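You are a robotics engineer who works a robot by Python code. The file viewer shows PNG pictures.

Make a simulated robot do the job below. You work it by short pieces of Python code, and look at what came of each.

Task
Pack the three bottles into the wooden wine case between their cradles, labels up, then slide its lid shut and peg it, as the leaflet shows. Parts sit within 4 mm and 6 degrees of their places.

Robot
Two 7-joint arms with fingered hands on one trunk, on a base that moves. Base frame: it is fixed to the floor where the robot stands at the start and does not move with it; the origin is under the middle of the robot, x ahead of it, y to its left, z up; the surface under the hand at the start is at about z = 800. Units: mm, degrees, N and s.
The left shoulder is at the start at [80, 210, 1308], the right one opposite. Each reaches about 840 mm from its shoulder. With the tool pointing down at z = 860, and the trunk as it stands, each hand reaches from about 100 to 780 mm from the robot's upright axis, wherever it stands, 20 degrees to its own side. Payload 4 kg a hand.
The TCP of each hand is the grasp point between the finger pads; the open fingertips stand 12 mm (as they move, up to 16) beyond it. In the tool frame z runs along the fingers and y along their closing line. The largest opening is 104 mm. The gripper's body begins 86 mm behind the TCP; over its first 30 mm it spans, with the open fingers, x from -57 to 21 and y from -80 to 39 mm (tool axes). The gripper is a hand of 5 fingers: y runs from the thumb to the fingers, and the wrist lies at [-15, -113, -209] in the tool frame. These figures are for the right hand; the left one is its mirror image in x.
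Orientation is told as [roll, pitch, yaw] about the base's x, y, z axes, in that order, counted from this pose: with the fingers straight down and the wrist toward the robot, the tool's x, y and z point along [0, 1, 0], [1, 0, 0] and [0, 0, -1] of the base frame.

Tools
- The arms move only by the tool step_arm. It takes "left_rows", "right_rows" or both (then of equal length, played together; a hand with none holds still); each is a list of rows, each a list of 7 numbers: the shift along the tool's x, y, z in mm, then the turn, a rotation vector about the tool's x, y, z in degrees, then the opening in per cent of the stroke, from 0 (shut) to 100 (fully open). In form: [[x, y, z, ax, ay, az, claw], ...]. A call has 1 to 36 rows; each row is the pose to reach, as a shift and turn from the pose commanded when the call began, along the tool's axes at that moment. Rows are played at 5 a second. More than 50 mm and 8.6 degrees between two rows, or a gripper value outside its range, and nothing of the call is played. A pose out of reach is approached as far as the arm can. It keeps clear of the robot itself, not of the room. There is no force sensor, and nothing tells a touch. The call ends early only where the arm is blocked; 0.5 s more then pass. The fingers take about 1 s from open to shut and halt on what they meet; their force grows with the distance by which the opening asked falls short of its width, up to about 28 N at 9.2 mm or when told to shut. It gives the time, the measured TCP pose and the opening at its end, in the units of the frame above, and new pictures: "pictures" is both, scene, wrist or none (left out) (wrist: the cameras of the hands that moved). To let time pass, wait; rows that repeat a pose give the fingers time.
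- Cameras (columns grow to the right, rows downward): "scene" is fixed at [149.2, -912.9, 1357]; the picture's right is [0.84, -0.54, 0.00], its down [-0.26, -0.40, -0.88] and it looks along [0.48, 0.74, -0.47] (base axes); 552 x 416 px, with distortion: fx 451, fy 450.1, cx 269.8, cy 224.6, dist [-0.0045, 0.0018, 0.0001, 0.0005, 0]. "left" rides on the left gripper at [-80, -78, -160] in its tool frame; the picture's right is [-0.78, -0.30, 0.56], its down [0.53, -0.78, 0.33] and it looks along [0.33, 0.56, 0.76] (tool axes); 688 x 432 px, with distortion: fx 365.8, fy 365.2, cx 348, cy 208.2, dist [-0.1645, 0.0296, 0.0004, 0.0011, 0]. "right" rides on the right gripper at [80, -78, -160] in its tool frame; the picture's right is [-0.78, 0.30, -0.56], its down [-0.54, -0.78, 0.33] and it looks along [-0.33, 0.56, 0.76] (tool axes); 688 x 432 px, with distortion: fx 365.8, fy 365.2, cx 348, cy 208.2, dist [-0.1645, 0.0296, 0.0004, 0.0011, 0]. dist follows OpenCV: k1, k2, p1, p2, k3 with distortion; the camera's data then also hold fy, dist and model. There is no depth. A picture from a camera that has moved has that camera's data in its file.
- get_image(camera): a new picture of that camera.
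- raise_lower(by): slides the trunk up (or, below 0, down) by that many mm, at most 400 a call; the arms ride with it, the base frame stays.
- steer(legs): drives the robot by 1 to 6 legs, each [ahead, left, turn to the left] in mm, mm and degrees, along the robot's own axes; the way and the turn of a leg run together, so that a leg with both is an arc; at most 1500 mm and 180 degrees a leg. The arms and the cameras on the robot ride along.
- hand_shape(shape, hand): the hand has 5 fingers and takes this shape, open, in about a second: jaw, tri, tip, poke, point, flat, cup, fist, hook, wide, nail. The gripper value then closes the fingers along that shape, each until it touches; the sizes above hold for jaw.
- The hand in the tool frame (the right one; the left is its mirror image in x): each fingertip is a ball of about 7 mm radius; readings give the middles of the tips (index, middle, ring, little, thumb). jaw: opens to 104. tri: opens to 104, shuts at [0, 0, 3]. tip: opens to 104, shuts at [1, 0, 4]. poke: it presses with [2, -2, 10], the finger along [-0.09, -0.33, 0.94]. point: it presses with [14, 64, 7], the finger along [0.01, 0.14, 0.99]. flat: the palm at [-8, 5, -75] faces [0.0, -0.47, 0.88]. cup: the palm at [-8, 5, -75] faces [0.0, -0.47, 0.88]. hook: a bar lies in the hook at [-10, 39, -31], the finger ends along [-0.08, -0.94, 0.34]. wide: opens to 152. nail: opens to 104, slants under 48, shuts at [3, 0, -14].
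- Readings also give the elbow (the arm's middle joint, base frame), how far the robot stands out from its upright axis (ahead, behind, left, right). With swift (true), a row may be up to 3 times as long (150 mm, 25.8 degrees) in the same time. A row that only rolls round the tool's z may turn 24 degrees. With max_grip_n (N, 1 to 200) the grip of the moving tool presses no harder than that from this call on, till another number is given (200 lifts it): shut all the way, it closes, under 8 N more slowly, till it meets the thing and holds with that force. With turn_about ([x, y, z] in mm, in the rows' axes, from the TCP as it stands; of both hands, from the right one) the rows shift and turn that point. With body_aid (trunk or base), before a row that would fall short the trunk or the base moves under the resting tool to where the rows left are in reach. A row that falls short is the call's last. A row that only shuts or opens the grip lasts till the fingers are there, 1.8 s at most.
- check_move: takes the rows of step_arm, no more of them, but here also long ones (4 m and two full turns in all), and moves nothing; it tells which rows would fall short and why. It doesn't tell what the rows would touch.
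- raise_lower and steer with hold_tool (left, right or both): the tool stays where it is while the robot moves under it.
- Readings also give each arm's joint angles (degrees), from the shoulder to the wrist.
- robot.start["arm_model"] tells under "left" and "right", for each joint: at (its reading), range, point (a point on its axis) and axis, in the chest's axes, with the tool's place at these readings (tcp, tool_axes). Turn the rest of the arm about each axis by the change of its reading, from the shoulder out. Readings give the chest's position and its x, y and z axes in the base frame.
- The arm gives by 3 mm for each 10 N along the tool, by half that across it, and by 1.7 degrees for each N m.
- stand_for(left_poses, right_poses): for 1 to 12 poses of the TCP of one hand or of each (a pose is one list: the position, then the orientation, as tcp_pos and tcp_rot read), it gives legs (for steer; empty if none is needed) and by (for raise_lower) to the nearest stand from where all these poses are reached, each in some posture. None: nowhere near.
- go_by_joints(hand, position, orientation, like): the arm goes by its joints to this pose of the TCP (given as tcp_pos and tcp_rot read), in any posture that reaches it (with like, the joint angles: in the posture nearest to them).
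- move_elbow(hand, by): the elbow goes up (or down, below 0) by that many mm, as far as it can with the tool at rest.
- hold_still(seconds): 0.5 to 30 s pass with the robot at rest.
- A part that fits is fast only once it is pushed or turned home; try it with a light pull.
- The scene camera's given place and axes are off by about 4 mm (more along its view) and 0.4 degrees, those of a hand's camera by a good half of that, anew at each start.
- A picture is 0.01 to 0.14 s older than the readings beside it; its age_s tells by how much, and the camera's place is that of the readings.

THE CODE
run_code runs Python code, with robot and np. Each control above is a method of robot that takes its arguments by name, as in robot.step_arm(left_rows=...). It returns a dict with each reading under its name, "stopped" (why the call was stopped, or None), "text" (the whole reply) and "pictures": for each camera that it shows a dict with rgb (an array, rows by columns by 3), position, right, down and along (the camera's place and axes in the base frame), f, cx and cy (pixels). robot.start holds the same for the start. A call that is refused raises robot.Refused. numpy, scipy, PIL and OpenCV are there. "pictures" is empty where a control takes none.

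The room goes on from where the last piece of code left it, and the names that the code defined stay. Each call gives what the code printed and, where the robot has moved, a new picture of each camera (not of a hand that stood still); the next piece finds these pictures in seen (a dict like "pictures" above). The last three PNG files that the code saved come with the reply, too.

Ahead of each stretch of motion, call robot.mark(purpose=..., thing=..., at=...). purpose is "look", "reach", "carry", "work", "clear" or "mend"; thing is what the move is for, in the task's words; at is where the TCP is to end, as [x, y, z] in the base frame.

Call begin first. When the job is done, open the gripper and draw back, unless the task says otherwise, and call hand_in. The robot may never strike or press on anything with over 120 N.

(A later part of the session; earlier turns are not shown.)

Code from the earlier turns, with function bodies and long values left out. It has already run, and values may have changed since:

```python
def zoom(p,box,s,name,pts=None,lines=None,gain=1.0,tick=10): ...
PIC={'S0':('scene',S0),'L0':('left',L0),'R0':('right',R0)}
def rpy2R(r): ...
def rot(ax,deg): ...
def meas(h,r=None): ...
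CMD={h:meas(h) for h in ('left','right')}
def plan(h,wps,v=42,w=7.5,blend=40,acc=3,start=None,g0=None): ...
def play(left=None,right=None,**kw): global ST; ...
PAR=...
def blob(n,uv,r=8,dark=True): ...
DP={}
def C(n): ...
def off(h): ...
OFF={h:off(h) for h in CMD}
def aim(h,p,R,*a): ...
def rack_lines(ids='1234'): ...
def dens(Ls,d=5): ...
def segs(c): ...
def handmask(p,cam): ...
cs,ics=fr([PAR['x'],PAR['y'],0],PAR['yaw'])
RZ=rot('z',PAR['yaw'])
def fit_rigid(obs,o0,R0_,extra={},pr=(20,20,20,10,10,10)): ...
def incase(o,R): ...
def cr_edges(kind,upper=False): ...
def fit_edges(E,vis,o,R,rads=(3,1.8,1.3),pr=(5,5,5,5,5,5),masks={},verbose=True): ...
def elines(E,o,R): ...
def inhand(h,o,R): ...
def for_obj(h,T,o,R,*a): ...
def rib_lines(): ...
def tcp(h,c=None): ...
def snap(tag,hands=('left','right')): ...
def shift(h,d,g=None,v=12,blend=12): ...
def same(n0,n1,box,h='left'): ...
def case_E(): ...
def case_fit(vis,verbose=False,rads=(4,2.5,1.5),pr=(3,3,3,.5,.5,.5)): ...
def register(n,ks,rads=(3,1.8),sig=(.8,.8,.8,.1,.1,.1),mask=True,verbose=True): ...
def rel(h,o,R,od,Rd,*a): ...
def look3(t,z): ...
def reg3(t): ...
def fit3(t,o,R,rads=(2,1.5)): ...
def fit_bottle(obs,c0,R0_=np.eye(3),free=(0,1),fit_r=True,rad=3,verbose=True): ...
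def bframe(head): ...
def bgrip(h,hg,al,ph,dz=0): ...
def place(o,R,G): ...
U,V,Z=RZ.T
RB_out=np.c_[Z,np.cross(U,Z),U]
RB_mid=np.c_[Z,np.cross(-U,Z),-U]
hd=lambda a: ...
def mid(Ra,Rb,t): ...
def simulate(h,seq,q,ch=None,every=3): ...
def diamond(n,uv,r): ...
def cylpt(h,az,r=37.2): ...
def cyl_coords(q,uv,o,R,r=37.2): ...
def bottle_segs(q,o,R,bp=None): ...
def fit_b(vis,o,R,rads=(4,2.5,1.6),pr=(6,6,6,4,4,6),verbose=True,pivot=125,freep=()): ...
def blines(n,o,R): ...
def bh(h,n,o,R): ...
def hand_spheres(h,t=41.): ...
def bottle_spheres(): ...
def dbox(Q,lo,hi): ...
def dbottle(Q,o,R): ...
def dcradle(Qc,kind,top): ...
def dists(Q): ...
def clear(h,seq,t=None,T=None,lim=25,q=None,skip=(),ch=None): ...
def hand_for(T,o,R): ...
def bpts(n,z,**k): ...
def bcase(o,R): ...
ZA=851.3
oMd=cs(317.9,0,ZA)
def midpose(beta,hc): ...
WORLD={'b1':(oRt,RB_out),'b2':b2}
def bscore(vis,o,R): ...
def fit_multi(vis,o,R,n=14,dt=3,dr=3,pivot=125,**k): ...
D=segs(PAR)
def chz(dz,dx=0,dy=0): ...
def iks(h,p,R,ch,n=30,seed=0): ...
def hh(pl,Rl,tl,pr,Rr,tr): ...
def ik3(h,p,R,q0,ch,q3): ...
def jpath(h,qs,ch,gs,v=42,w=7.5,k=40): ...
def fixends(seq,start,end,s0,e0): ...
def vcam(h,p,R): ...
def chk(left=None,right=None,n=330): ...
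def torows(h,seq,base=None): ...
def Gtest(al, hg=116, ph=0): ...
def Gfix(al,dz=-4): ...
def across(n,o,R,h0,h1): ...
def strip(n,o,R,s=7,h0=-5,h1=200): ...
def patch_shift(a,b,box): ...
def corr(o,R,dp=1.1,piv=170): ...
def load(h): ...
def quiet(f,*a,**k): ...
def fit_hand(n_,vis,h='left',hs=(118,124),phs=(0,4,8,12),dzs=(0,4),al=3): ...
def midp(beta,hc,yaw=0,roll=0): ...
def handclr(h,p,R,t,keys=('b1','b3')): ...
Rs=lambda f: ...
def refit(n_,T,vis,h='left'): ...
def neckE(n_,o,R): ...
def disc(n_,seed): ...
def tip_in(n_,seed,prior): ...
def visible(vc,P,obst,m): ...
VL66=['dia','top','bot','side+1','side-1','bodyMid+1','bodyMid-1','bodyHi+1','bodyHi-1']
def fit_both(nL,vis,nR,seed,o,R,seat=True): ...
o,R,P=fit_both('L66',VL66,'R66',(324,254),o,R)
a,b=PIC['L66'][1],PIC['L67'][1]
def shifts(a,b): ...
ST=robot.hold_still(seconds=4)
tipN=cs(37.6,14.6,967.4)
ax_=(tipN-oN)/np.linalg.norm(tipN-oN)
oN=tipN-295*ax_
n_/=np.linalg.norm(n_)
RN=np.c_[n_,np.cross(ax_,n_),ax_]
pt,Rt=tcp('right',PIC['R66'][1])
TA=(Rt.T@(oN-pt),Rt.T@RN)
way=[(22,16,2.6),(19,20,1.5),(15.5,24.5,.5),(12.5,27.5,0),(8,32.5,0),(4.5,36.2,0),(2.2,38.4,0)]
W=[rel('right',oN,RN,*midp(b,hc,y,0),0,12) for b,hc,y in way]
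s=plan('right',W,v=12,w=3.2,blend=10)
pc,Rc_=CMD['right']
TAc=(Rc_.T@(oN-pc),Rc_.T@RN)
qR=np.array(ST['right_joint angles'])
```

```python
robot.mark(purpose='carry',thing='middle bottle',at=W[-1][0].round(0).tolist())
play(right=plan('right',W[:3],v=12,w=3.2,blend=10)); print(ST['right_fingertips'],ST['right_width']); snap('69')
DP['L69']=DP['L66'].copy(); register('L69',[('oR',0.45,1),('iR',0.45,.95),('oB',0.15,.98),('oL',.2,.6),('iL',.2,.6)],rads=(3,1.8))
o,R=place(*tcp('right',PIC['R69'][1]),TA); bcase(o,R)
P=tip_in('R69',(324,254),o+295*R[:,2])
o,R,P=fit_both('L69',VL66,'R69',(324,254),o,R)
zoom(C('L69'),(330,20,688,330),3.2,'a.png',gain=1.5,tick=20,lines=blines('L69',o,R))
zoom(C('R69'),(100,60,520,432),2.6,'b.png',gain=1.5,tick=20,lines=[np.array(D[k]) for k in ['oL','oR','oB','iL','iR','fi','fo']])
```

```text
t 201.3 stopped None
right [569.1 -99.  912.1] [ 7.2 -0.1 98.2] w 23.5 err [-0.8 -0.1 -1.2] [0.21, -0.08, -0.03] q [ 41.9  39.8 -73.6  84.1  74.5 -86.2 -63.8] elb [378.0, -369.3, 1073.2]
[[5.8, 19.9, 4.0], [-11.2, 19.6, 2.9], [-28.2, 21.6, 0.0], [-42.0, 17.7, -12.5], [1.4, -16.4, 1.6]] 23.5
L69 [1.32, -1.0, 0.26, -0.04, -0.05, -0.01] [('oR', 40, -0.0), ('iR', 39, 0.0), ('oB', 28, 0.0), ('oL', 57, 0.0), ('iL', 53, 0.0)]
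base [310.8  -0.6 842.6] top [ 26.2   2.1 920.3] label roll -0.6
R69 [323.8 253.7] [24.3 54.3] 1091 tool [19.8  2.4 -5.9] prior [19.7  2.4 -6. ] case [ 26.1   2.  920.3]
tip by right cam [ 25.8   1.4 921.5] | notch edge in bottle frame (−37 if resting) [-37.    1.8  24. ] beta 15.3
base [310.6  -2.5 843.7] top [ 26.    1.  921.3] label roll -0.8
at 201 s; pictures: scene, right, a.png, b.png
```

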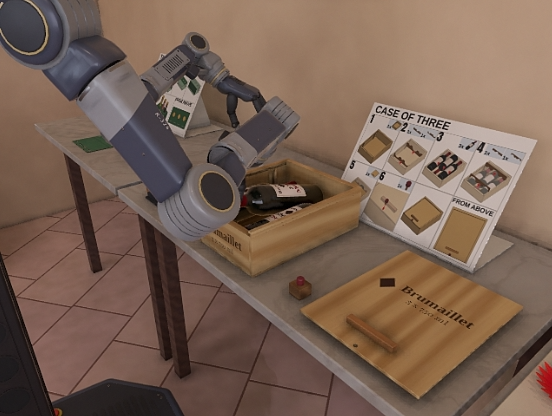

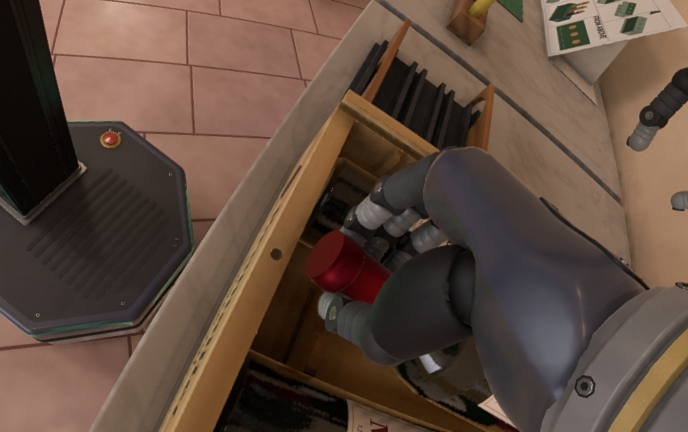

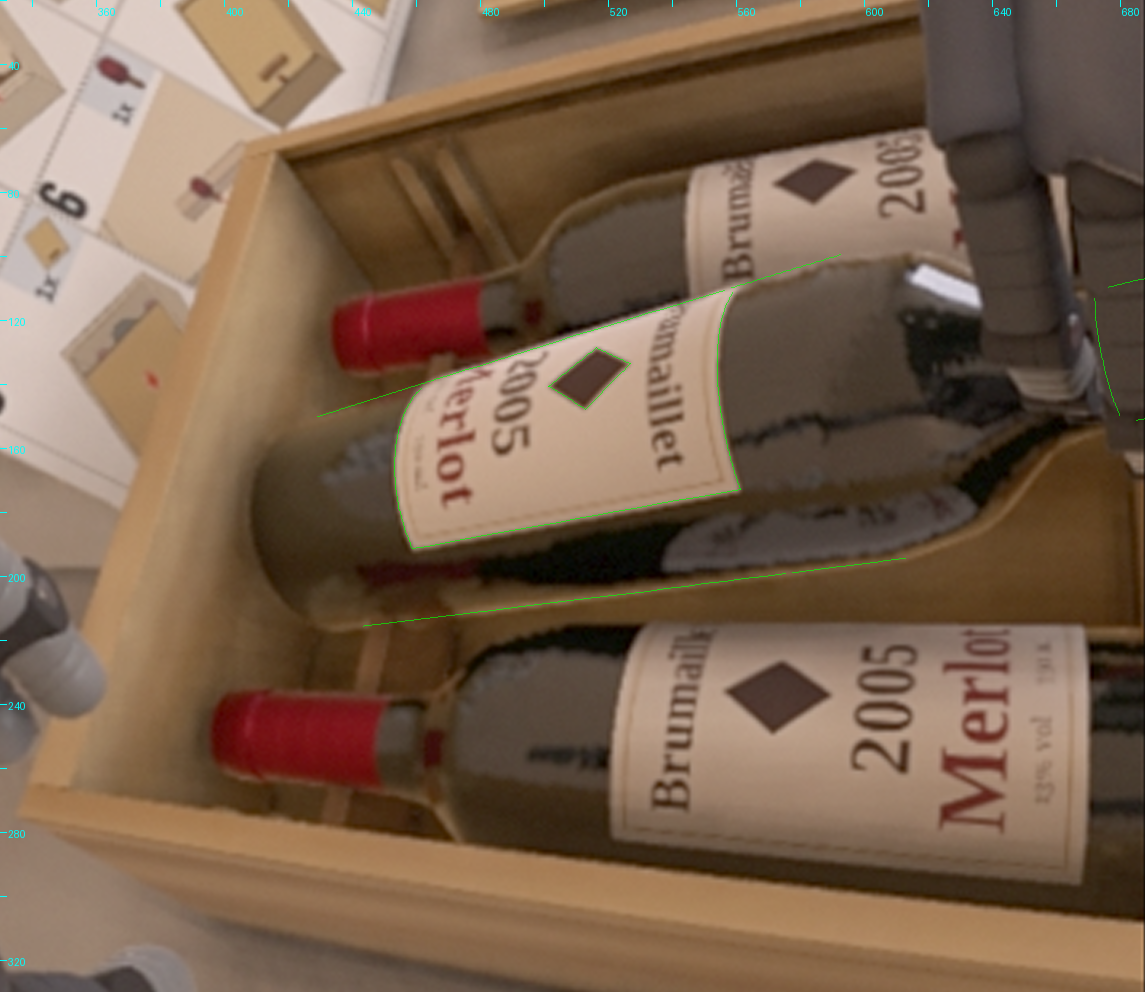

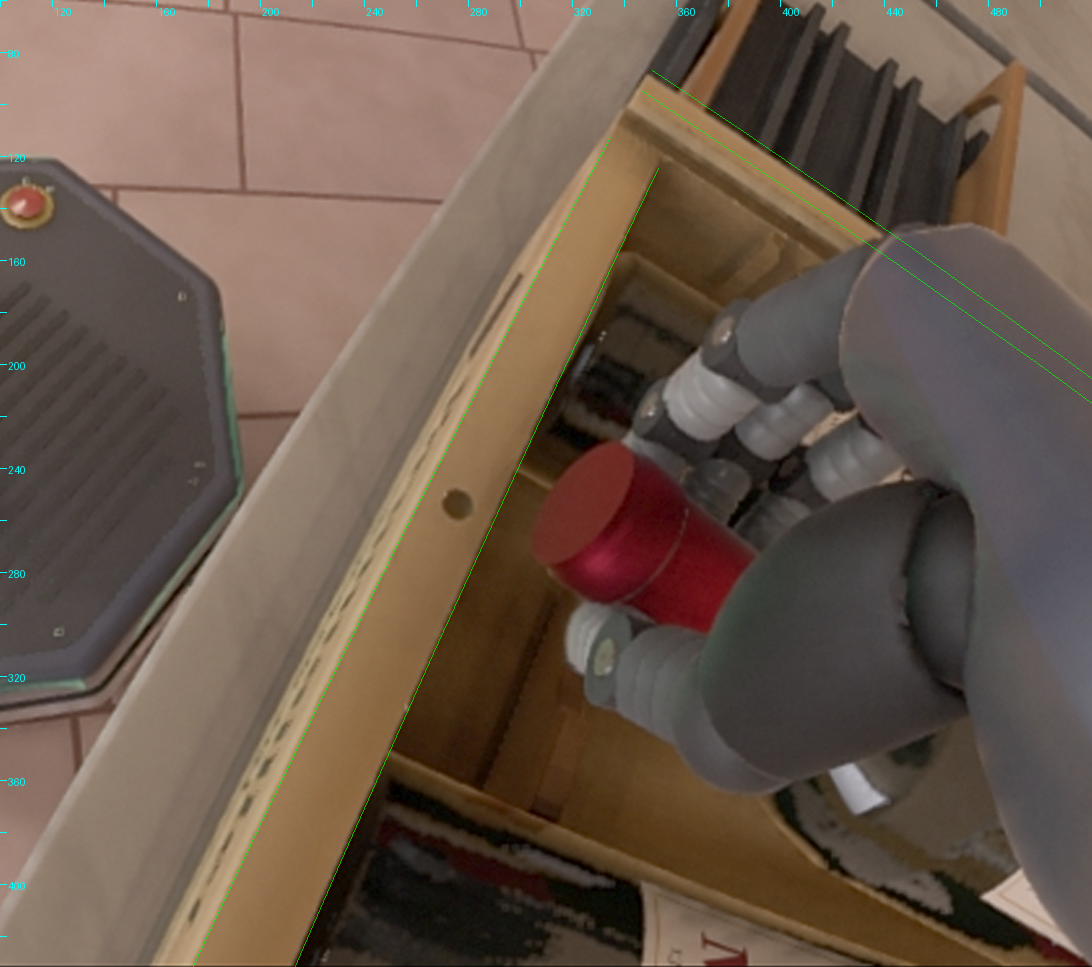

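```python
W2=[(w[0]+U*.8-V*.8+Z*.8,w[1],0,12) for w in W[3:]]
play(right=plan('right',W2,v=12,w=3.2,blend=10)); print(ST['right_fingertips'],ST['right_width']); snap('70')
DP['L70']=DP['L66'].copy(); register('L70',[('oR',0.45,1),('iR',0.45,.95),('oB',0.15,.98),('oL',.2,.6),('iL',.2,.6)],rads=(3,1.8))
o,R=place(*tcp('right',PIC['R70'][1]),TA); bcase(o,R)
register('R70',[('fo',.15,.9),('fi',.15,.9),('oL',0,.2),('iL',0.01,.2)],rads=(4,2.5,1.8),mask=False)
P=tip_in('R70',(324,254),o+295*R[:,2])
o,R,P=fit_both('L70',VL66,'R70',(324,254),o,R)
zoom(C('L70'),(330,20,688,330),3.2,'a.png',gain=1.5,tick=20,lines=blines('L70',o,R))
zoom(C('R70'),(180,100,520,432),3,'b.png',gain=1.7,tick=20,lines=[np.array(D[k]) for k in ['oL','oR','oB','iL','iR','fi','fo']]+elines(cr_edges('BsB'),cs(PAR['sf'],0,853.3),RZ))
```

```text
t 203.4 stopped None
right [ 566.5 -102.1  856.7] [-5.9  0.2 99.1] w 23.5 err [-1.9 -0.1 -1.1] [0.17, 0.11, 0.42] q [ 55.6  29.2 -83.8  87.8  62.8 -75.2 -77.6] elb [314.7, -359.6, 1044.4]
[[5.8, 19.9, 4.0], [-11.2, 19.6, 2.9], [-26.7, 20.3, 0.3], [-42.0, 17.7, -12.5], [1.4, -16.4, 1.6]] 23.5
L70 [1.3, -0.9, 0.22, -0.04, -0.05, 0.0] [('oR', 40, -0.0), ('iR', 39, 0.0), ('oB', 28, 0.0), ('oL', 57, 0.0), ('iL', 53, 0.0)]
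base [315.4   1.2 850. ] top [ 20.6  -0.4 860.8] label roll -0.3
R70 [0.8, 0.9, 0.11, 0.08, -0.22, -0.29] [('fo', 26, 0.0), ('fi', 18, 0.1), ('oL', 24, 0.0), ('iL', 20, -0.0)]
R70 [302.8 334.3] [ 37.5 471.3] 10489 tool [ 10.7 -37.6   0.2] prior [19.7  2.4 -6. ] case [ 31.3 -40.3 855.9]
tip by right cam [ 28.8 -41.5 860.2] | notch edge in bottle frame (−37 if resting) [-37.8   0.6  34.7] beta 3.4
base [314.6  -1.6 849.9] top [ 20.2   2.2 867.4] label roll -0.7
at 203 s; pictures: scene, right, a.png, b.png
```

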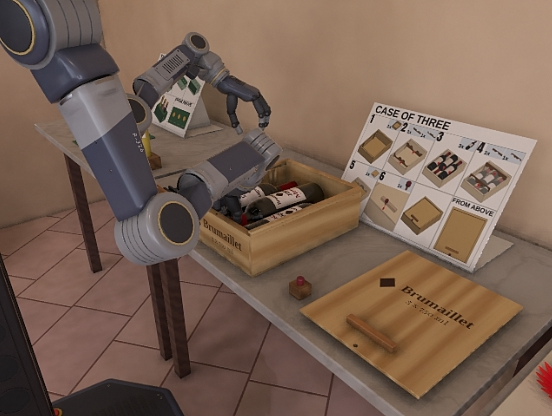

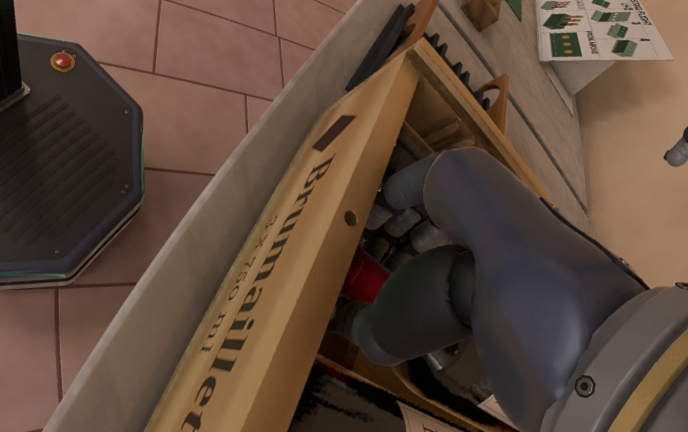

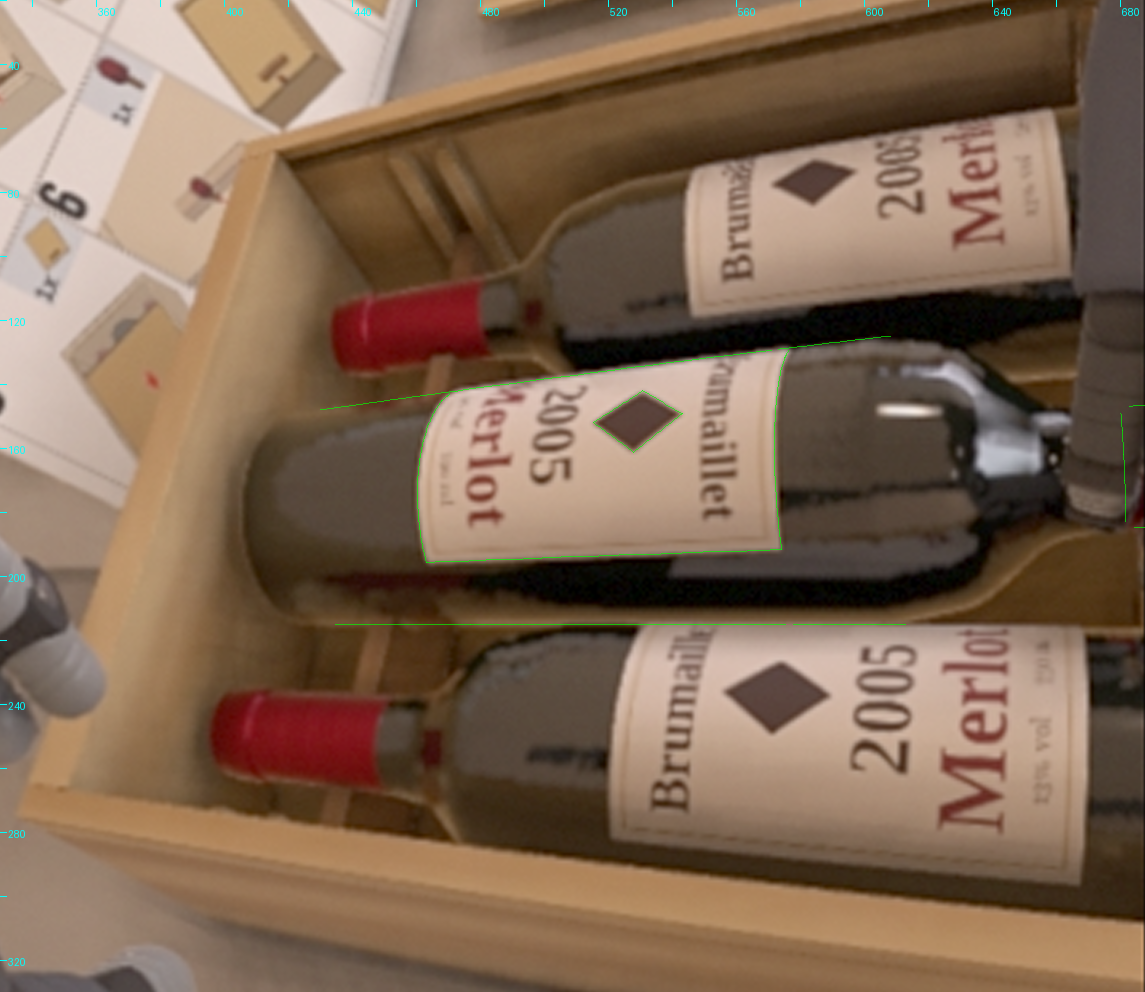

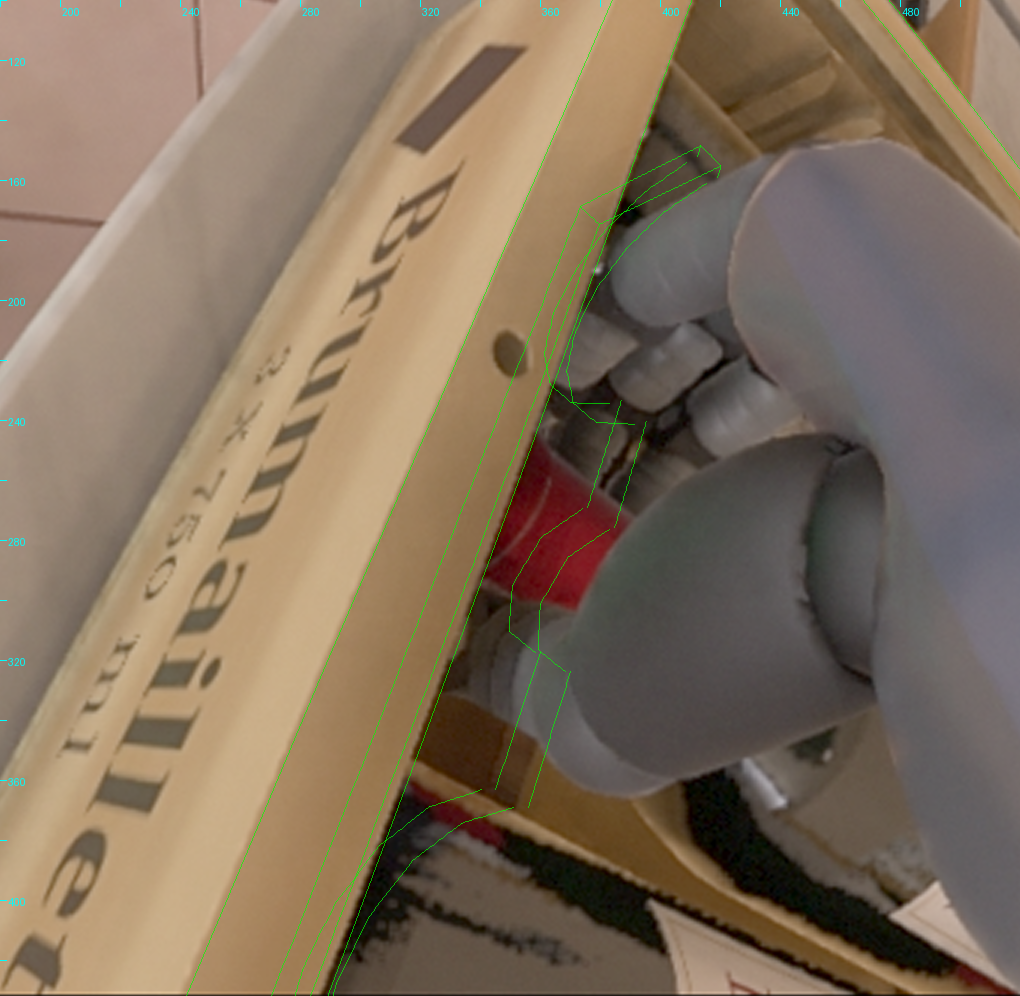

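```python
p0,R0=CMD['right']; p1=p0+U*2.4+Z*.3
play(right=[(p0+U*1.2+Z*.3,R0,0),(p1,R0,0)])
play(right=[(p1,R0,0)]*3,max_grip_n=3); print(ST['right_fingertips'],ST['right_width']); snap('71')
DP['L71']=DP['L70'].copy()
o,R=fit_b({'L71':VL66},o+U*2,R,rads=(6,4,2.5,1.8),pr=(1,1,3,1.5,1.5,6)); bcase(o,R)
zoom(C('R71'),(300,200,460,360),5,'b.png',gain=1.7,tick=20)
```

```text
t 204.2 stopped None
right [ 568.4 -102.3  857.5] [-5.8  0.2 99. ] w 23.3 err [-2.4 -0.6 -0.6] [0.16, 0.21, 0.32] q [ 54.7  29.5 -83.2  87.4  63.1 -75.1 -77.4] elb [317.5, -359.3, 1043.7]
t 205.3 stopped None
right [ 568.8 -102.6  857.5] [-6.   0.4 98.7] w 25.4 err [-2.  -0.9 -0.6] [-0.01, -0.02, 0.02] q [ 54.8  29.5 -83.2  87.4  63.  -75.  -77.3] elb [317.5, -359.3, 1043.7]
[[5.8, 19.9, 4.0], [-10.8, 21.4, 3.9], [-26.9, 20.1, -0.4], [-42.0, 17.7, -12.5], [1.4, -19.4, 2.8]] 25.4
sd [0.61, 0.43, 0.4, 0.24, 0.29, 0.4] [('L71', 'dia', 14, -0.1), ('L71', 'top', 18, 0.0), ('L71', 'bot', 18, 0.0), ('L71', 'side+1', 27, -0.2), ('L71', 'bodyMid+1', 23, 0.3), ('L71', 'bodyMid-1', 24, 0.3), ('L71', 'bodyHi+1', 8, -0.7), ('L71', 'bodyHi-1', 7, -0.5)]
base [316.6  -1.1 849.8] top [ 22.2   2.  868.9] label roll -1.5
at 205 s; pictures: scene, b.png
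```

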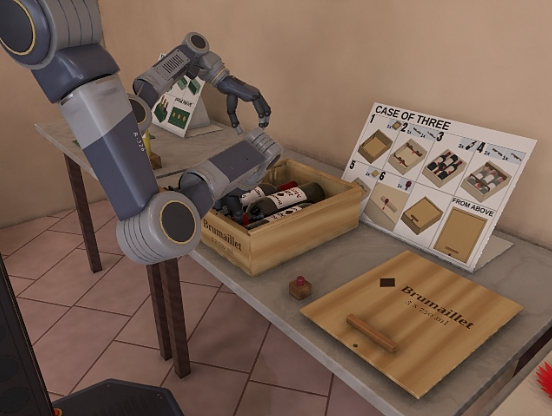

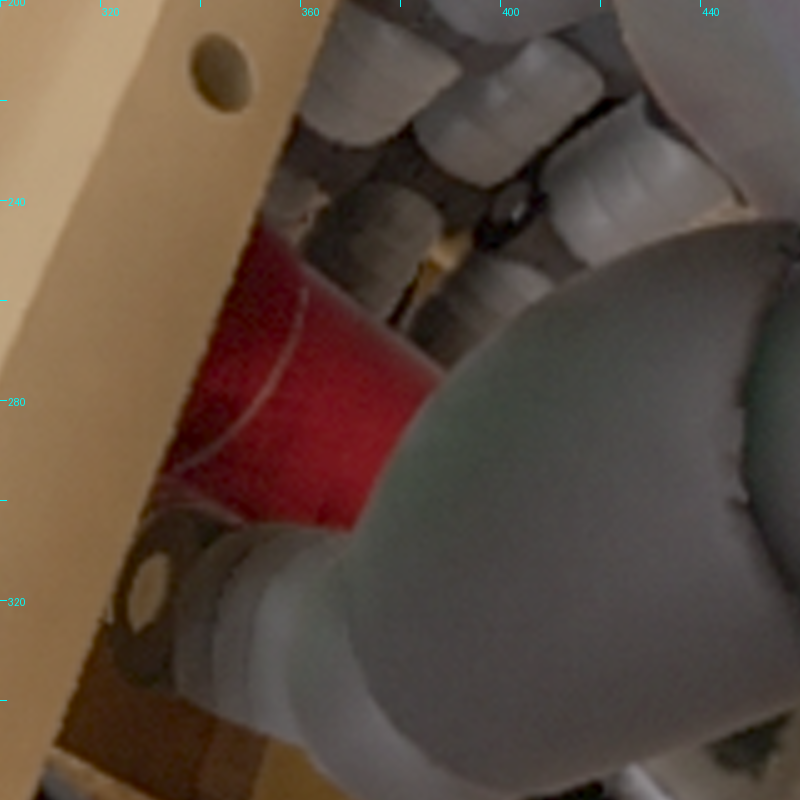

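```python
robot.mark(purpose='clear',thing='middle bottle',at=(p1+Z*130).round(0).tolist())
play(right=[(p1,R0,28),(p1,R0,28)]); print(ST['right_fingertips'],ST['right_width']); snap('72')
DP['L72']=DP['L70'].copy()
o,R=quiet(fit_multi,{'L72':VL66},oMd,RB_mid,n=8,dt=2,dr=1.5,pr=(1,1,3,1.5,1.5,6)); bcase(o,R)
zoom(C('R72'),(300,200,460,360),5,'b.png',gain=1.7,tick=20)
```

```text
t 206.2 stopped None
right [ 570.5 -100.6  859.4] [-6.   0.3 98.8] w 28.5 err [-0.3  1.1  1.3] [0.09, -0.0, 0.12] q [ 54.7  29.6 -83.1  87.5  63.2 -75.  -77.2] elb [317.9, -360.1, 1048.4]
[[5.9, 20.4, 3.4], [-11.1, 20.4, 4.3], [-27.5, 22.1, -0.1], [-41.9, 20.4, -12.1], [0.9, -22.7, 2.8]] 28.5
base [316.   -0.8 851.2] top [ 21.1   0.6 855.7] label roll -2.1
at 206 s; pictures: scene, right, b.png
```

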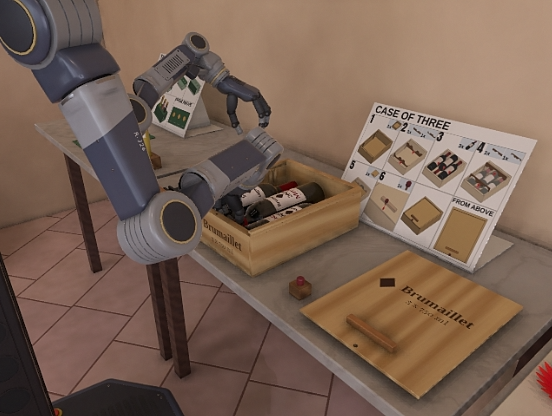

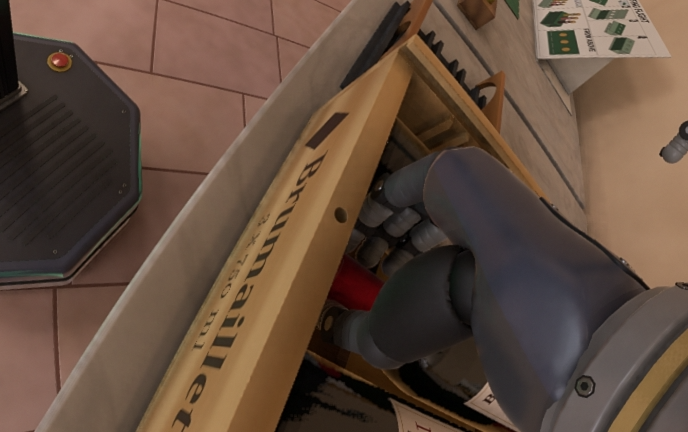

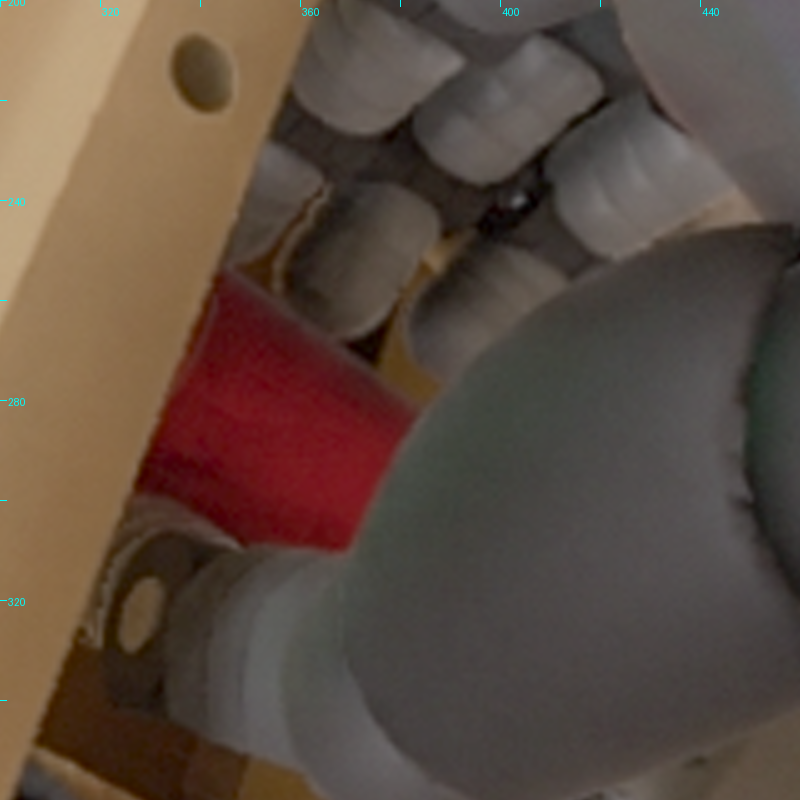

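```python
WORLD['b2']=(cs(316.5,-.5,851.3),RB_mid); WORLD['b1']=(cs(22,-80.3,851.3),RB_out); WORLD['b3']=(cs(24.2,79.2,851.3),RB_out)
p0,R0=CMD['right']; pW,RW=cs(135,-170,1030),rpy2R((0,-10,62))
s=plan('right',[(p0+Z*14+U*1,R0,33,10),(p0+Z*70+U*8,R0,36,25),(p0+Z*130+U*40-V*60,mid(R0,RW,.35),40),(pW,RW,45)],v=32,blend=18)
clear('right',s,q=np.array(ST['right_joint angles']),lim=12); chk(right=s)
play(right=s,max_grip_n=200); snap('73')
def pinch(u,lean,dz,v0=79.2):
    a=np.radians(lean); z=-Z*np.cos(a)+V*np.sin(a); y=-V*np.cos(a)-Z*np.sin(a); return cs(u,v0,851.3)+dz*z,np.c_[np.cross(y,z),y,z]
for u in (50,60,70):
  for lean in (36,30,24):
    for dz in (-10,-16,-22):
        t=np.sqrt(42.5**2-(-dz-3.5)**2); out=[]
        for l_,tt in ((lean,t+2.5),(lean-9,t),(lean-9,t+2.5)):
            p,R_=pinch(u,l_,dz); A=hand_spheres('left',tt); Q=A[:,:3]@R_.T+p; dd=dists(Q); mm={k:(v-A[:,3]).min() for k,v in dd.items() if k!='b3'}; k=min(mm,key=mm.get); out.append('%s %.1f'%(k,mm[k]))
        print(u,lean,dz,'t %.0f half %.0f'%(t,np.degrees(np.arcsin(t/42.5))),out)
```

```text
12 rows; closest: {('hand', 'crF'): (-0.1, 0), ('hand', 'b1'): (8.1, 0), ('hand', 'b3'): (8.3, 0), ('hand', 'b2'): (-1.9, 0)}
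12 rows: every row is in reach right 
t 209.2 stopped None
right [ 678.2 -254.1 1031.3] [ -0.1 -10.   61.9] w 46.1 err [-0.9  0.4  1.3] [-0.05, -0.09, -0.12] q [ 58.9  47.2 -56.2  86.3  79.5 -83.4 -52.9] elb [345.3, -420.8, 1094.6]
50 36 -10 t 42 half 81 ['b2 -15.2', 'crF -6.6', 'b2 -7.9']
50 36 -16 t 41 half 73 ['b2 -15.0', 'crF -6.3', 'crF -6.3']
50 36 -22 t 38 half 64 ['b2 -11.9', 'crF -5.7', 'crF -5.8']
50 30 -10 t 42 half 81 ['b2 -11.2', 'crF -6.3', 'crF -6.3']
50 30 -16 t 41 half 73 ['b2 -8.8', 'crF -5.7', 'crF -6.0']
50 30 -22 t 38 half 64 ['crF -6.2', 'crF -5.1', 'crF -5.4']
50 24 -10 t 42 half 81 ['crF -6.3', 'crF -6.0', 'crF -6.0']
50 24 -16 t 41 half 73 ['crF -6.1', 'crF -5.5', 'crF -5.5']
50 24 -22 t 38 half 64 ['crF -5.5', 'crF -1.4', 'crF -2.1']
60 36 -10 t 42 half 81 ['b2 -20.1', 'b2 -10.3', 'b2 -11.7']
60 36 -16 t 41 half 73 ['b2 -18.2', 'b2 -8.4', 'b2 -9.9']
60 36 -22 t 38 half 64 ['b2 -15.7', 'crF -7.2', 'crF -7.2']
60 30 -10 t 42 half 81 ['b2 -14.4', 'crF -7.7', 'crF -7.7']
60 30 -16 t 41 half 73 ['b2 -12.5', 'crF -7.2', 'crF -7.3']
60 30 -22 t 38 half 64 ['b2 -9.7', 'crF -6.1', 'crF -6.9']
60 24 -10 t 42 half 81 ['b2 -9.4', 'crF -7.3', 'crF -7.5']
60 24 -16 t 41 half 73 ['crF -7.5', 'crF -6.9', 'crF -6.9']
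60 24 -22 t 38 half 64 ['crF -6.9', 'crF -1.7', 'crF -2.4']
70 36 -10 t 42 half 81 ['b2 -27.1', 'b2 -17.3', 'b2 -18.8']
70 36 -16 t 41 half 73 ['b2 -25.3', 'b2 -15.5', 'b2 -17.0']
70 36 -22 t 38 half 64 ['b2 -22.8', 'b2 -11.6', 'b2 -13.5']
70 30 -10 t 42 half 81 ['b2 -21.5', 'b2 -12.7', 'b2 -14.1']
70 30 -16 t 41 half 73 ['b2 -19.6', 'b2 -9.7', 'b2 -11.1']
70 30 -22 t 38 half 64 ['b2 -16.8', 'crF -6.1', 'crF -7.0']
70 24 -10 t 42 half 81 ['b2 -16.5', 'crF -8.7', 'b2 -8.9']
70 24 -16 t 41 half 73 ['b2 -14.2', 'crF -8.1', 'crF -8.5']
70 24 -22 t 38 half 64 ['b2 -10.2', 'crF -1.7', 'crF -2.4']
at 209 s; pictures: scene, right
```

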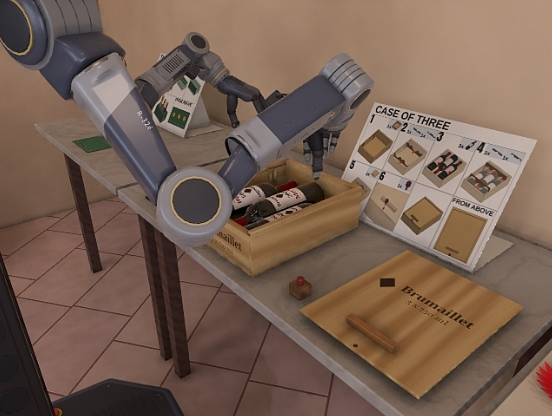

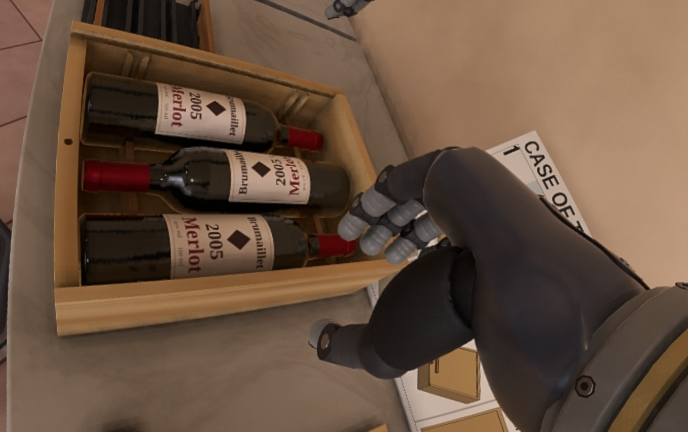

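```python
DP['L73']=DP['L70'].copy(); register('L73',[('oR',0.3,1),('iR',0.3,.95),('oB',0.15,.98),('oL',.2,.9),('iL',.2,.9)],rads=(3,1.8))
register('R73',[('oL',0.02,1),('oR',0,.8),('iR',0.02,.8),'fo','fi',('oB',.02,.55)],rads=(4,2.5,1.8),mask=False)
def rollfit(views,o,R,r0):
    best=None
    for r_ in r0:
        a,b=fit_b(views,o,rot(U,-r_)@R,rads=(3,1.8),pr=(1,1,3,.3,.3,10),verbose=False); sc=bscore(views,a,b)
        if best is None or sc>best[0]: best=(sc,a,b)
    print('score',best[0],end=' '); bcase(*best[1:]); return best[1:]
E0=['dia','top','bot','side+1','side-1']; N0=['cap','neck+1','neck-1']
B={}
B['b1']=rollfit({'L73':E0+N0,'R73':['dia','top','bot','cap','neck+1']},*WORLD['b1'],(-6,-3,0,3))
B['b2']=rollfit({'L73':E0,'R73':E0+N0},*WORLD['b2'],(-6,-3,0,3))
B['b3']=rollfit({'L73':E0+N0,'R73':E0+N0},*WORLD['b3'],(-12,-9,-6,-3))
zoom(C('L73'),(370,40,688,320),3.6,'a.png',gain=1.4,tick=20,lines=sum([blines('L73',*b) for b in B.values()],[]))
zoom(C('R73'),(50,40,380,310),3.6,'b.png',gain=1.4,tick=20,lines=sum([blines('R73',*b) for b in B.values()],[]))
```

```text
L73 [0.17, -1.58, 0.27, -0.08, 0.04, 0.02] [('oR', 56, -0.0), ('iR', 54, 0.0), ('oB', 33, -0.0), ('oL', 58, 0.1), ('iL', 59, -0.0)]
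R73 [-0.24, -0.98, -0.22, -0.04, -0.06, -0.01] [('oL', 60, 0.1), ('oR', 59, 0.0), ('iR', 60, -0.1), ('fo', 59, -0.1), ('fi', 58, 0.2), ('oB', 22, -0.1)]
score 140 base [ 21.9 -80.7 851.6] top [316.9 -81.4 850.4] label roll -3.5
score 146 base [317.   -0.5 851.2] top [ 22.   -1.5 850.5] label roll -2.9
score 176 base [ 24.1  78.8 851.2] top [319.1  79.9 850.5] label roll -9.5
at 209 s; pictures: a.png, b.png
```

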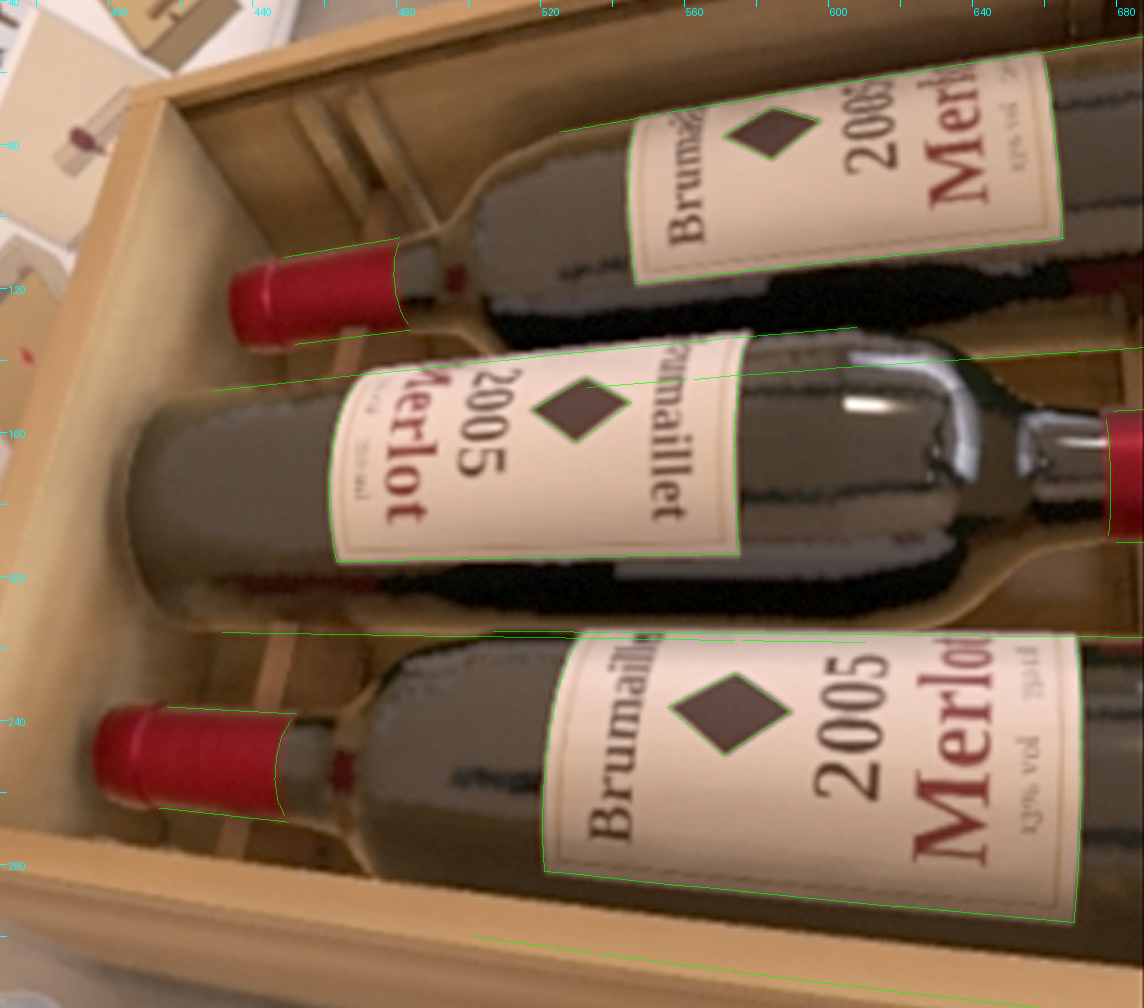

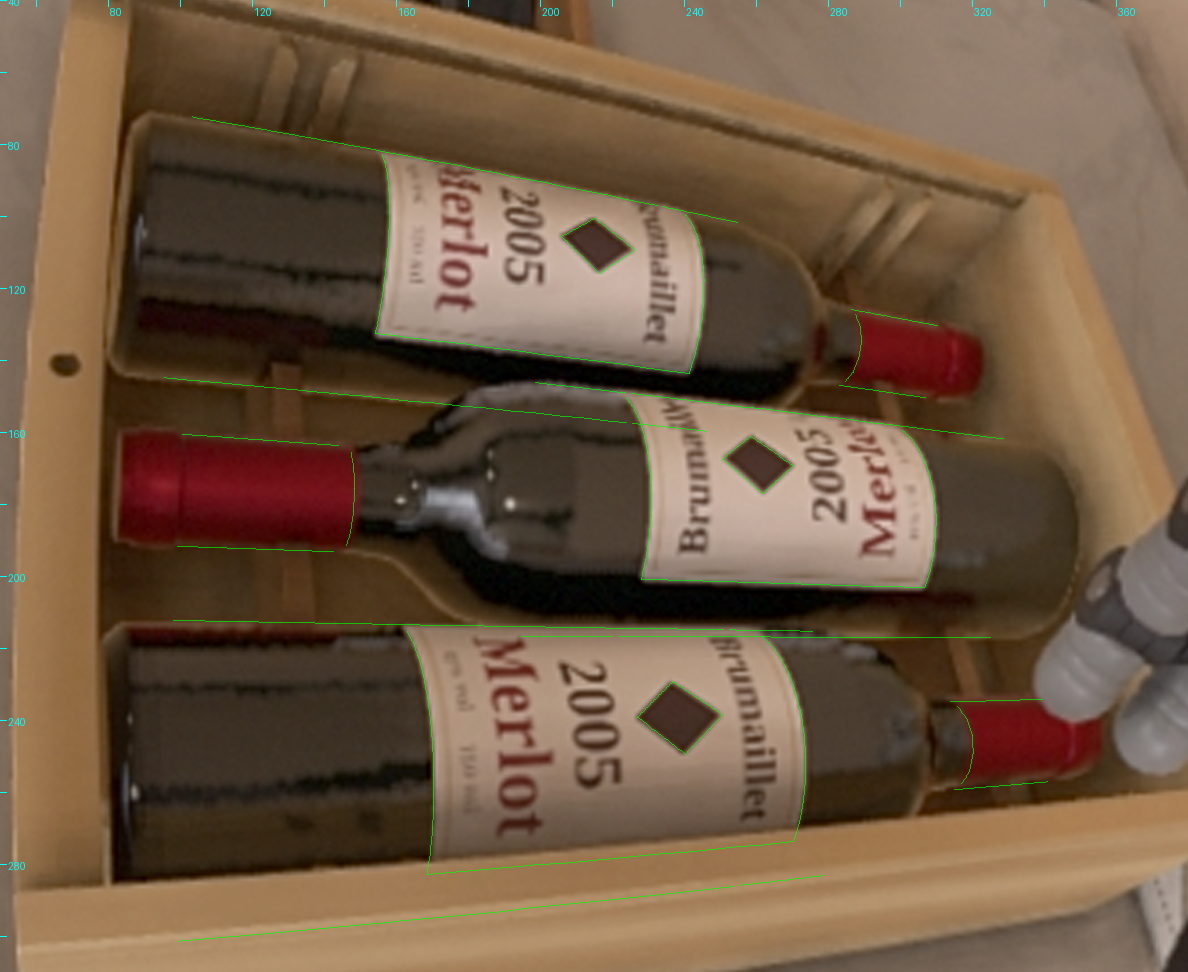

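```python
WORLD.update(B)
def astride(u,lean,al,v0=79.2,press=0,rr=44.):
    """left hand, thumb on the left; lean>0: the hand leans to the right"""
    a=np.radians(lean); z=-Z*np.cos(a)+V*np.sin(a); y=-V*np.cos(a)-Z*np.sin(a); d=rr*np.cos(np.radians(al))+3.5
    return cs(u,v0,851.2)-(d-press)*z,np.c_[np.cross(y,z),y,z]
def worst(h,p,R_,t,skip):
    A=hand_spheres(h,t); Q=A[:,:3]@R_.T+p; dd=dists(Q); mm={k:(v-A[:,3]).min() for k,v in dd.items() if k not in skip}; k=min(mm,key=mm.get); return '%s %.1f'%(k,mm[k])
for u in (70,85,100):
  for al in (36,42):
    t=44*np.sin(np.radians(al))
    for l0 in (16,20,24):
        print(u,al,'t %.1f'%t,l0,[worst('left',*astride(u,l_,al,press=1.5),t+1,('b3',)) for l_ in (l0,l0-15)])
```

```text
70 36 t 25.9 16 ['b2 14.5', 'wallL 3.8']
70 36 t 25.9 20 ['b2 10.8', 'wallL 7.7']
70 36 t 25.9 24 ['b2 7.3', 'wallL 11.8']
70 42 t 29.4 16 ['b2 10.9', 'wallL 0.3']
70 42 t 29.4 20 ['b2 7.4', 'wallL 4.3']
70 42 t 29.4 24 ['b2 3.5', 'wallL 8.2']
85 36 t 25.9 16 ['b2 7.3', 'wallL 3.8']
85 36 t 25.9 20 ['b2 3.4', 'wallL 7.7']
85 36 t 25.9 24 ['b2 -0.4', 'wallL 11.8']
85 42 t 29.4 16 ['b2 3.5', 'wallL 0.3']
85 42 t 29.4 20 ['b2 -0.3', 'wallL 4.3']
85 42 t 29.4 24 ['b2 -4.0', 'wallL 8.2']
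100 36 t 25.9 16 ['b2 4.6', 'wallL 3.8']
100 36 t 25.9 20 ['b2 0.3', 'wallL 7.7']
100 36 t 25.9 24 ['b2 -4.0', 'wallL 11.8']
100 42 t 29.4 16 ['b2 0.4', 'wallL 0.3']
100 42 t 29.4 20 ['b2 -3.8', 'wallL 4.3']
100 42 t 29.4 24 ['b2 -8.1', 'b2 7.8']
at 209 s; pictures: none, as the robot has not moved
```

```python
uS=72; pS,RS_=astride(uS,20,39.5); zS=RS_[:,2]; qL=np.array(ST['left_joint angles'])
OFF['left']=(np.array([-1.5,0.3,1.2]),off('left')[1])
s=plan('left',[aim('left',pS-zS*60+U*15+V*15,mid(CMD['left'][1],RS_,.9),40),aim('left',pS-zS*14,RS_,40,18),aim('left',pS+zS*1,RS_,40,7),aim('left',pS+zS*5.5,RS_,40,3)],v=32,blend=14)
clear('left',s,q=qL,lim=15); simulate('left',s,qL,every=6); chk(left=s)
robot.mark(purpose='mend',thing='second bottle (turn its label upright)',at=pS.round(0).tolist())
play(left=s); print(ST['left_fingertips'],'along tool',(meas('left')[0]-pS)@zS); snap('74')
zoom(C('R74'),(50,20,380,310),3.2,'b.png',gain=1.4,tick=20,lines=blines('R74',*B['b3']))
```

```text
13 rows; closest: {('hand', 'b3'): (-5.2, 12), ('hand', 'b2'): (4.9, 12), ('hand', 'crF'): (6.2, 12)}
0 [ 721.   70. 1003.] [-41.  45.  63.  89.   1. -93. -68.] 0.0 elb [ 394.   40. 1089.] wr [ 637.  182. 1196.]
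6 [599. -32. 929.] [ -60.   36.   50.   84.   -9. -100.  -69.] 0.0 elb [ 322.   39. 1058.] wr [ 602.   14. 1163.]
12 [587. -27. 880.] [-61.  31.  51.  80.  -8. -94. -70.] 0.0 elb [ 308.   56. 1045.] wr [ 597.   11. 1115.]
13 rows: every row is in reach left 
t 212.2 stopped None
left [585.1 -29.5 883.4] [  0.2  19.5 -82.3] w 42.0 err [-2.2 -2.8  3.4] [-0.14, -0.02, 0.1] q [-61.6  30.6  50.6  81.4  -7.  -94.9 -69.4] elb [304.5, 58.9, 1047.7]
[[-6.5, 27.7, 4.3], [10.7, 29.2, 4.2], [27.1, 28.3, 0.8], [42.7, 30.8, -12.0], [-0.2, -29.1, 3.5]] along tool 2.4291450160336927
at 212 s; pictures: scene, left, b.png
```

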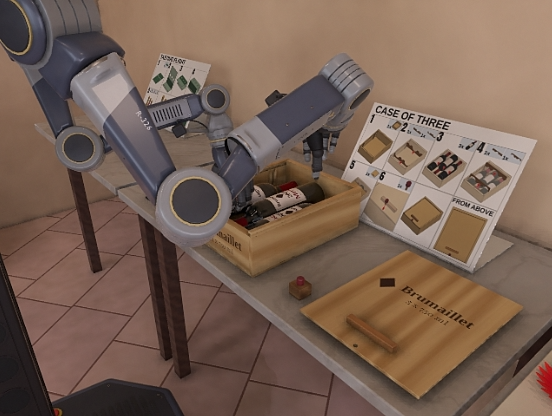

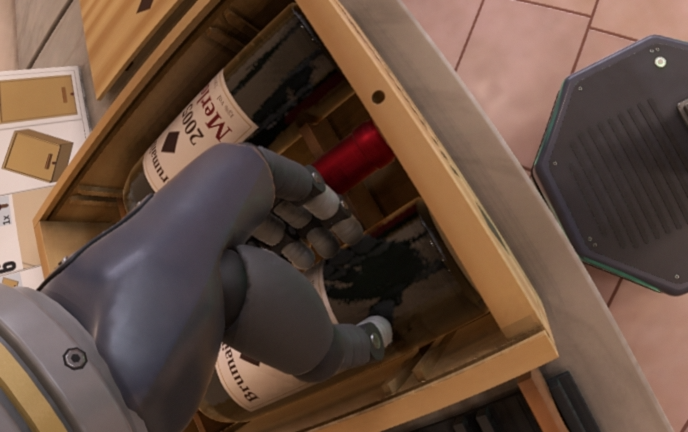

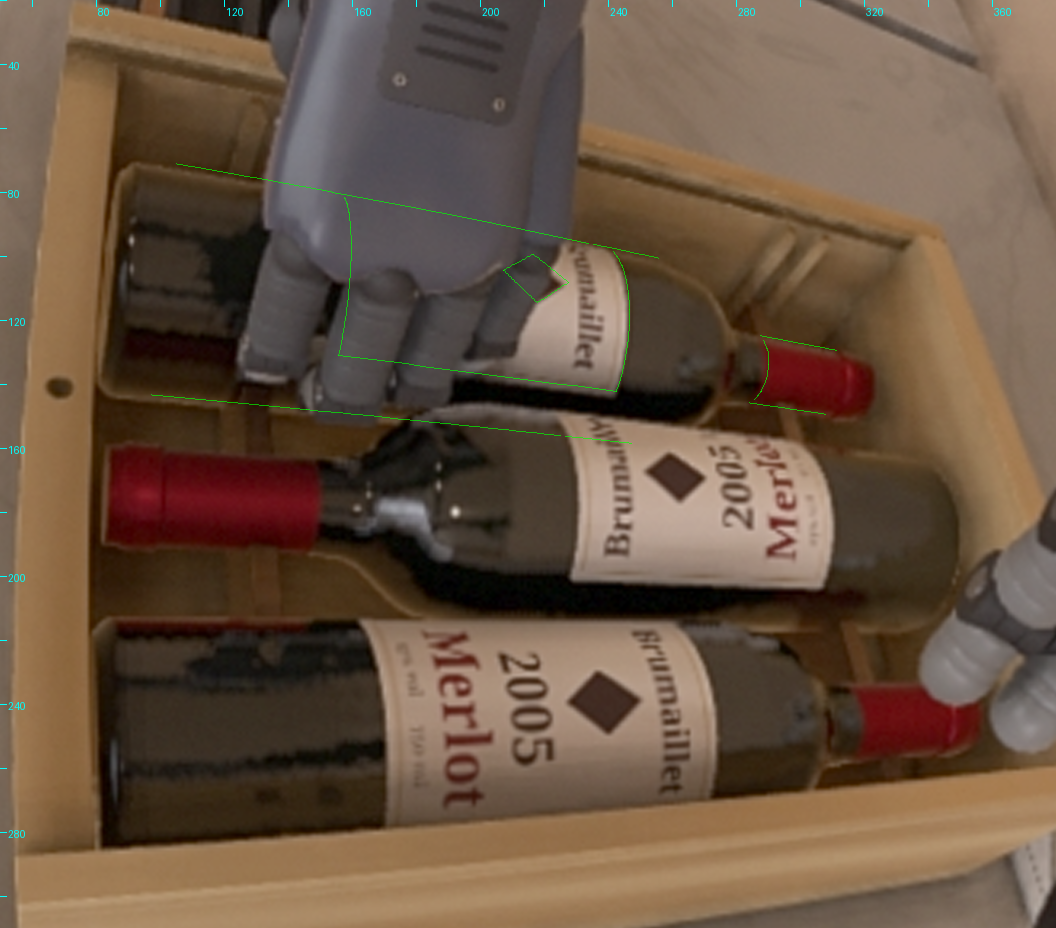

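```python
p0,R0=CMD['left']; c=cs(uS,79.2,851.2)-OFF['left'][0]; p1=p0+zS*1.2
s=[(c+rot(U,-a)@(p1-c),rot(U,-a)@R0,40) for a in (0.8,3,5.5,8,10.5,12)]
play(left=s); print(ST['left_fingertips']); snap('75')
DP['R75']=DP['R73'].copy(); register('R75',[('oL',0.6,1),('oR',0,.8),('iR',0.02,.8),'fo','fi',('oB',.02,.55)],rads=(3,1.8),mask=False)
ob=rollfit({'R75':['top',('side+1',.7,1),('side-1',.7,1)]+N0},B['b3'][0],RB_out,(-9,-6,-3,0,3))
zoom(C('R75'),(50,20,380,310),3.2,'b.png',gain=1.4,tick=20,lines=blines('R75',*ob))
```

```text
t 213.9 stopped None
left [584.  -21.8 883.8] [  0.1   7.7 -82.4] w 41.2 err [-2.4 -1.7  3.3] [0.05, 0.07, 0.02] q [-62.1  26.4  58.1  86.7   6.3 -94.  -75.9] elb [295.9, 71.2, 1035.4]
[[-6.3, 28.2, 5.3], [10.7, 29.2, 4.2], [27.1, 28.3, 0.8], [42.7, 30.8, -12.0], [-0.2, -29.1, 3.5]]
R75 [0.26, -1.23, 0.64, -0.07, -0.07, -0.03] [('oL', 21, -0.0), ('oR', 60, 0.0), ('iR', 60, -0.0), ('fo', 59, -0.2), ('fi', 56, 0.1), ('oB', 22, -0.0)]
score 28 base [ 24.   79.2 852.9] top [318.9  83.6 849.3] label roll -8.8
at 214 s; pictures: scene, left, b.png
```

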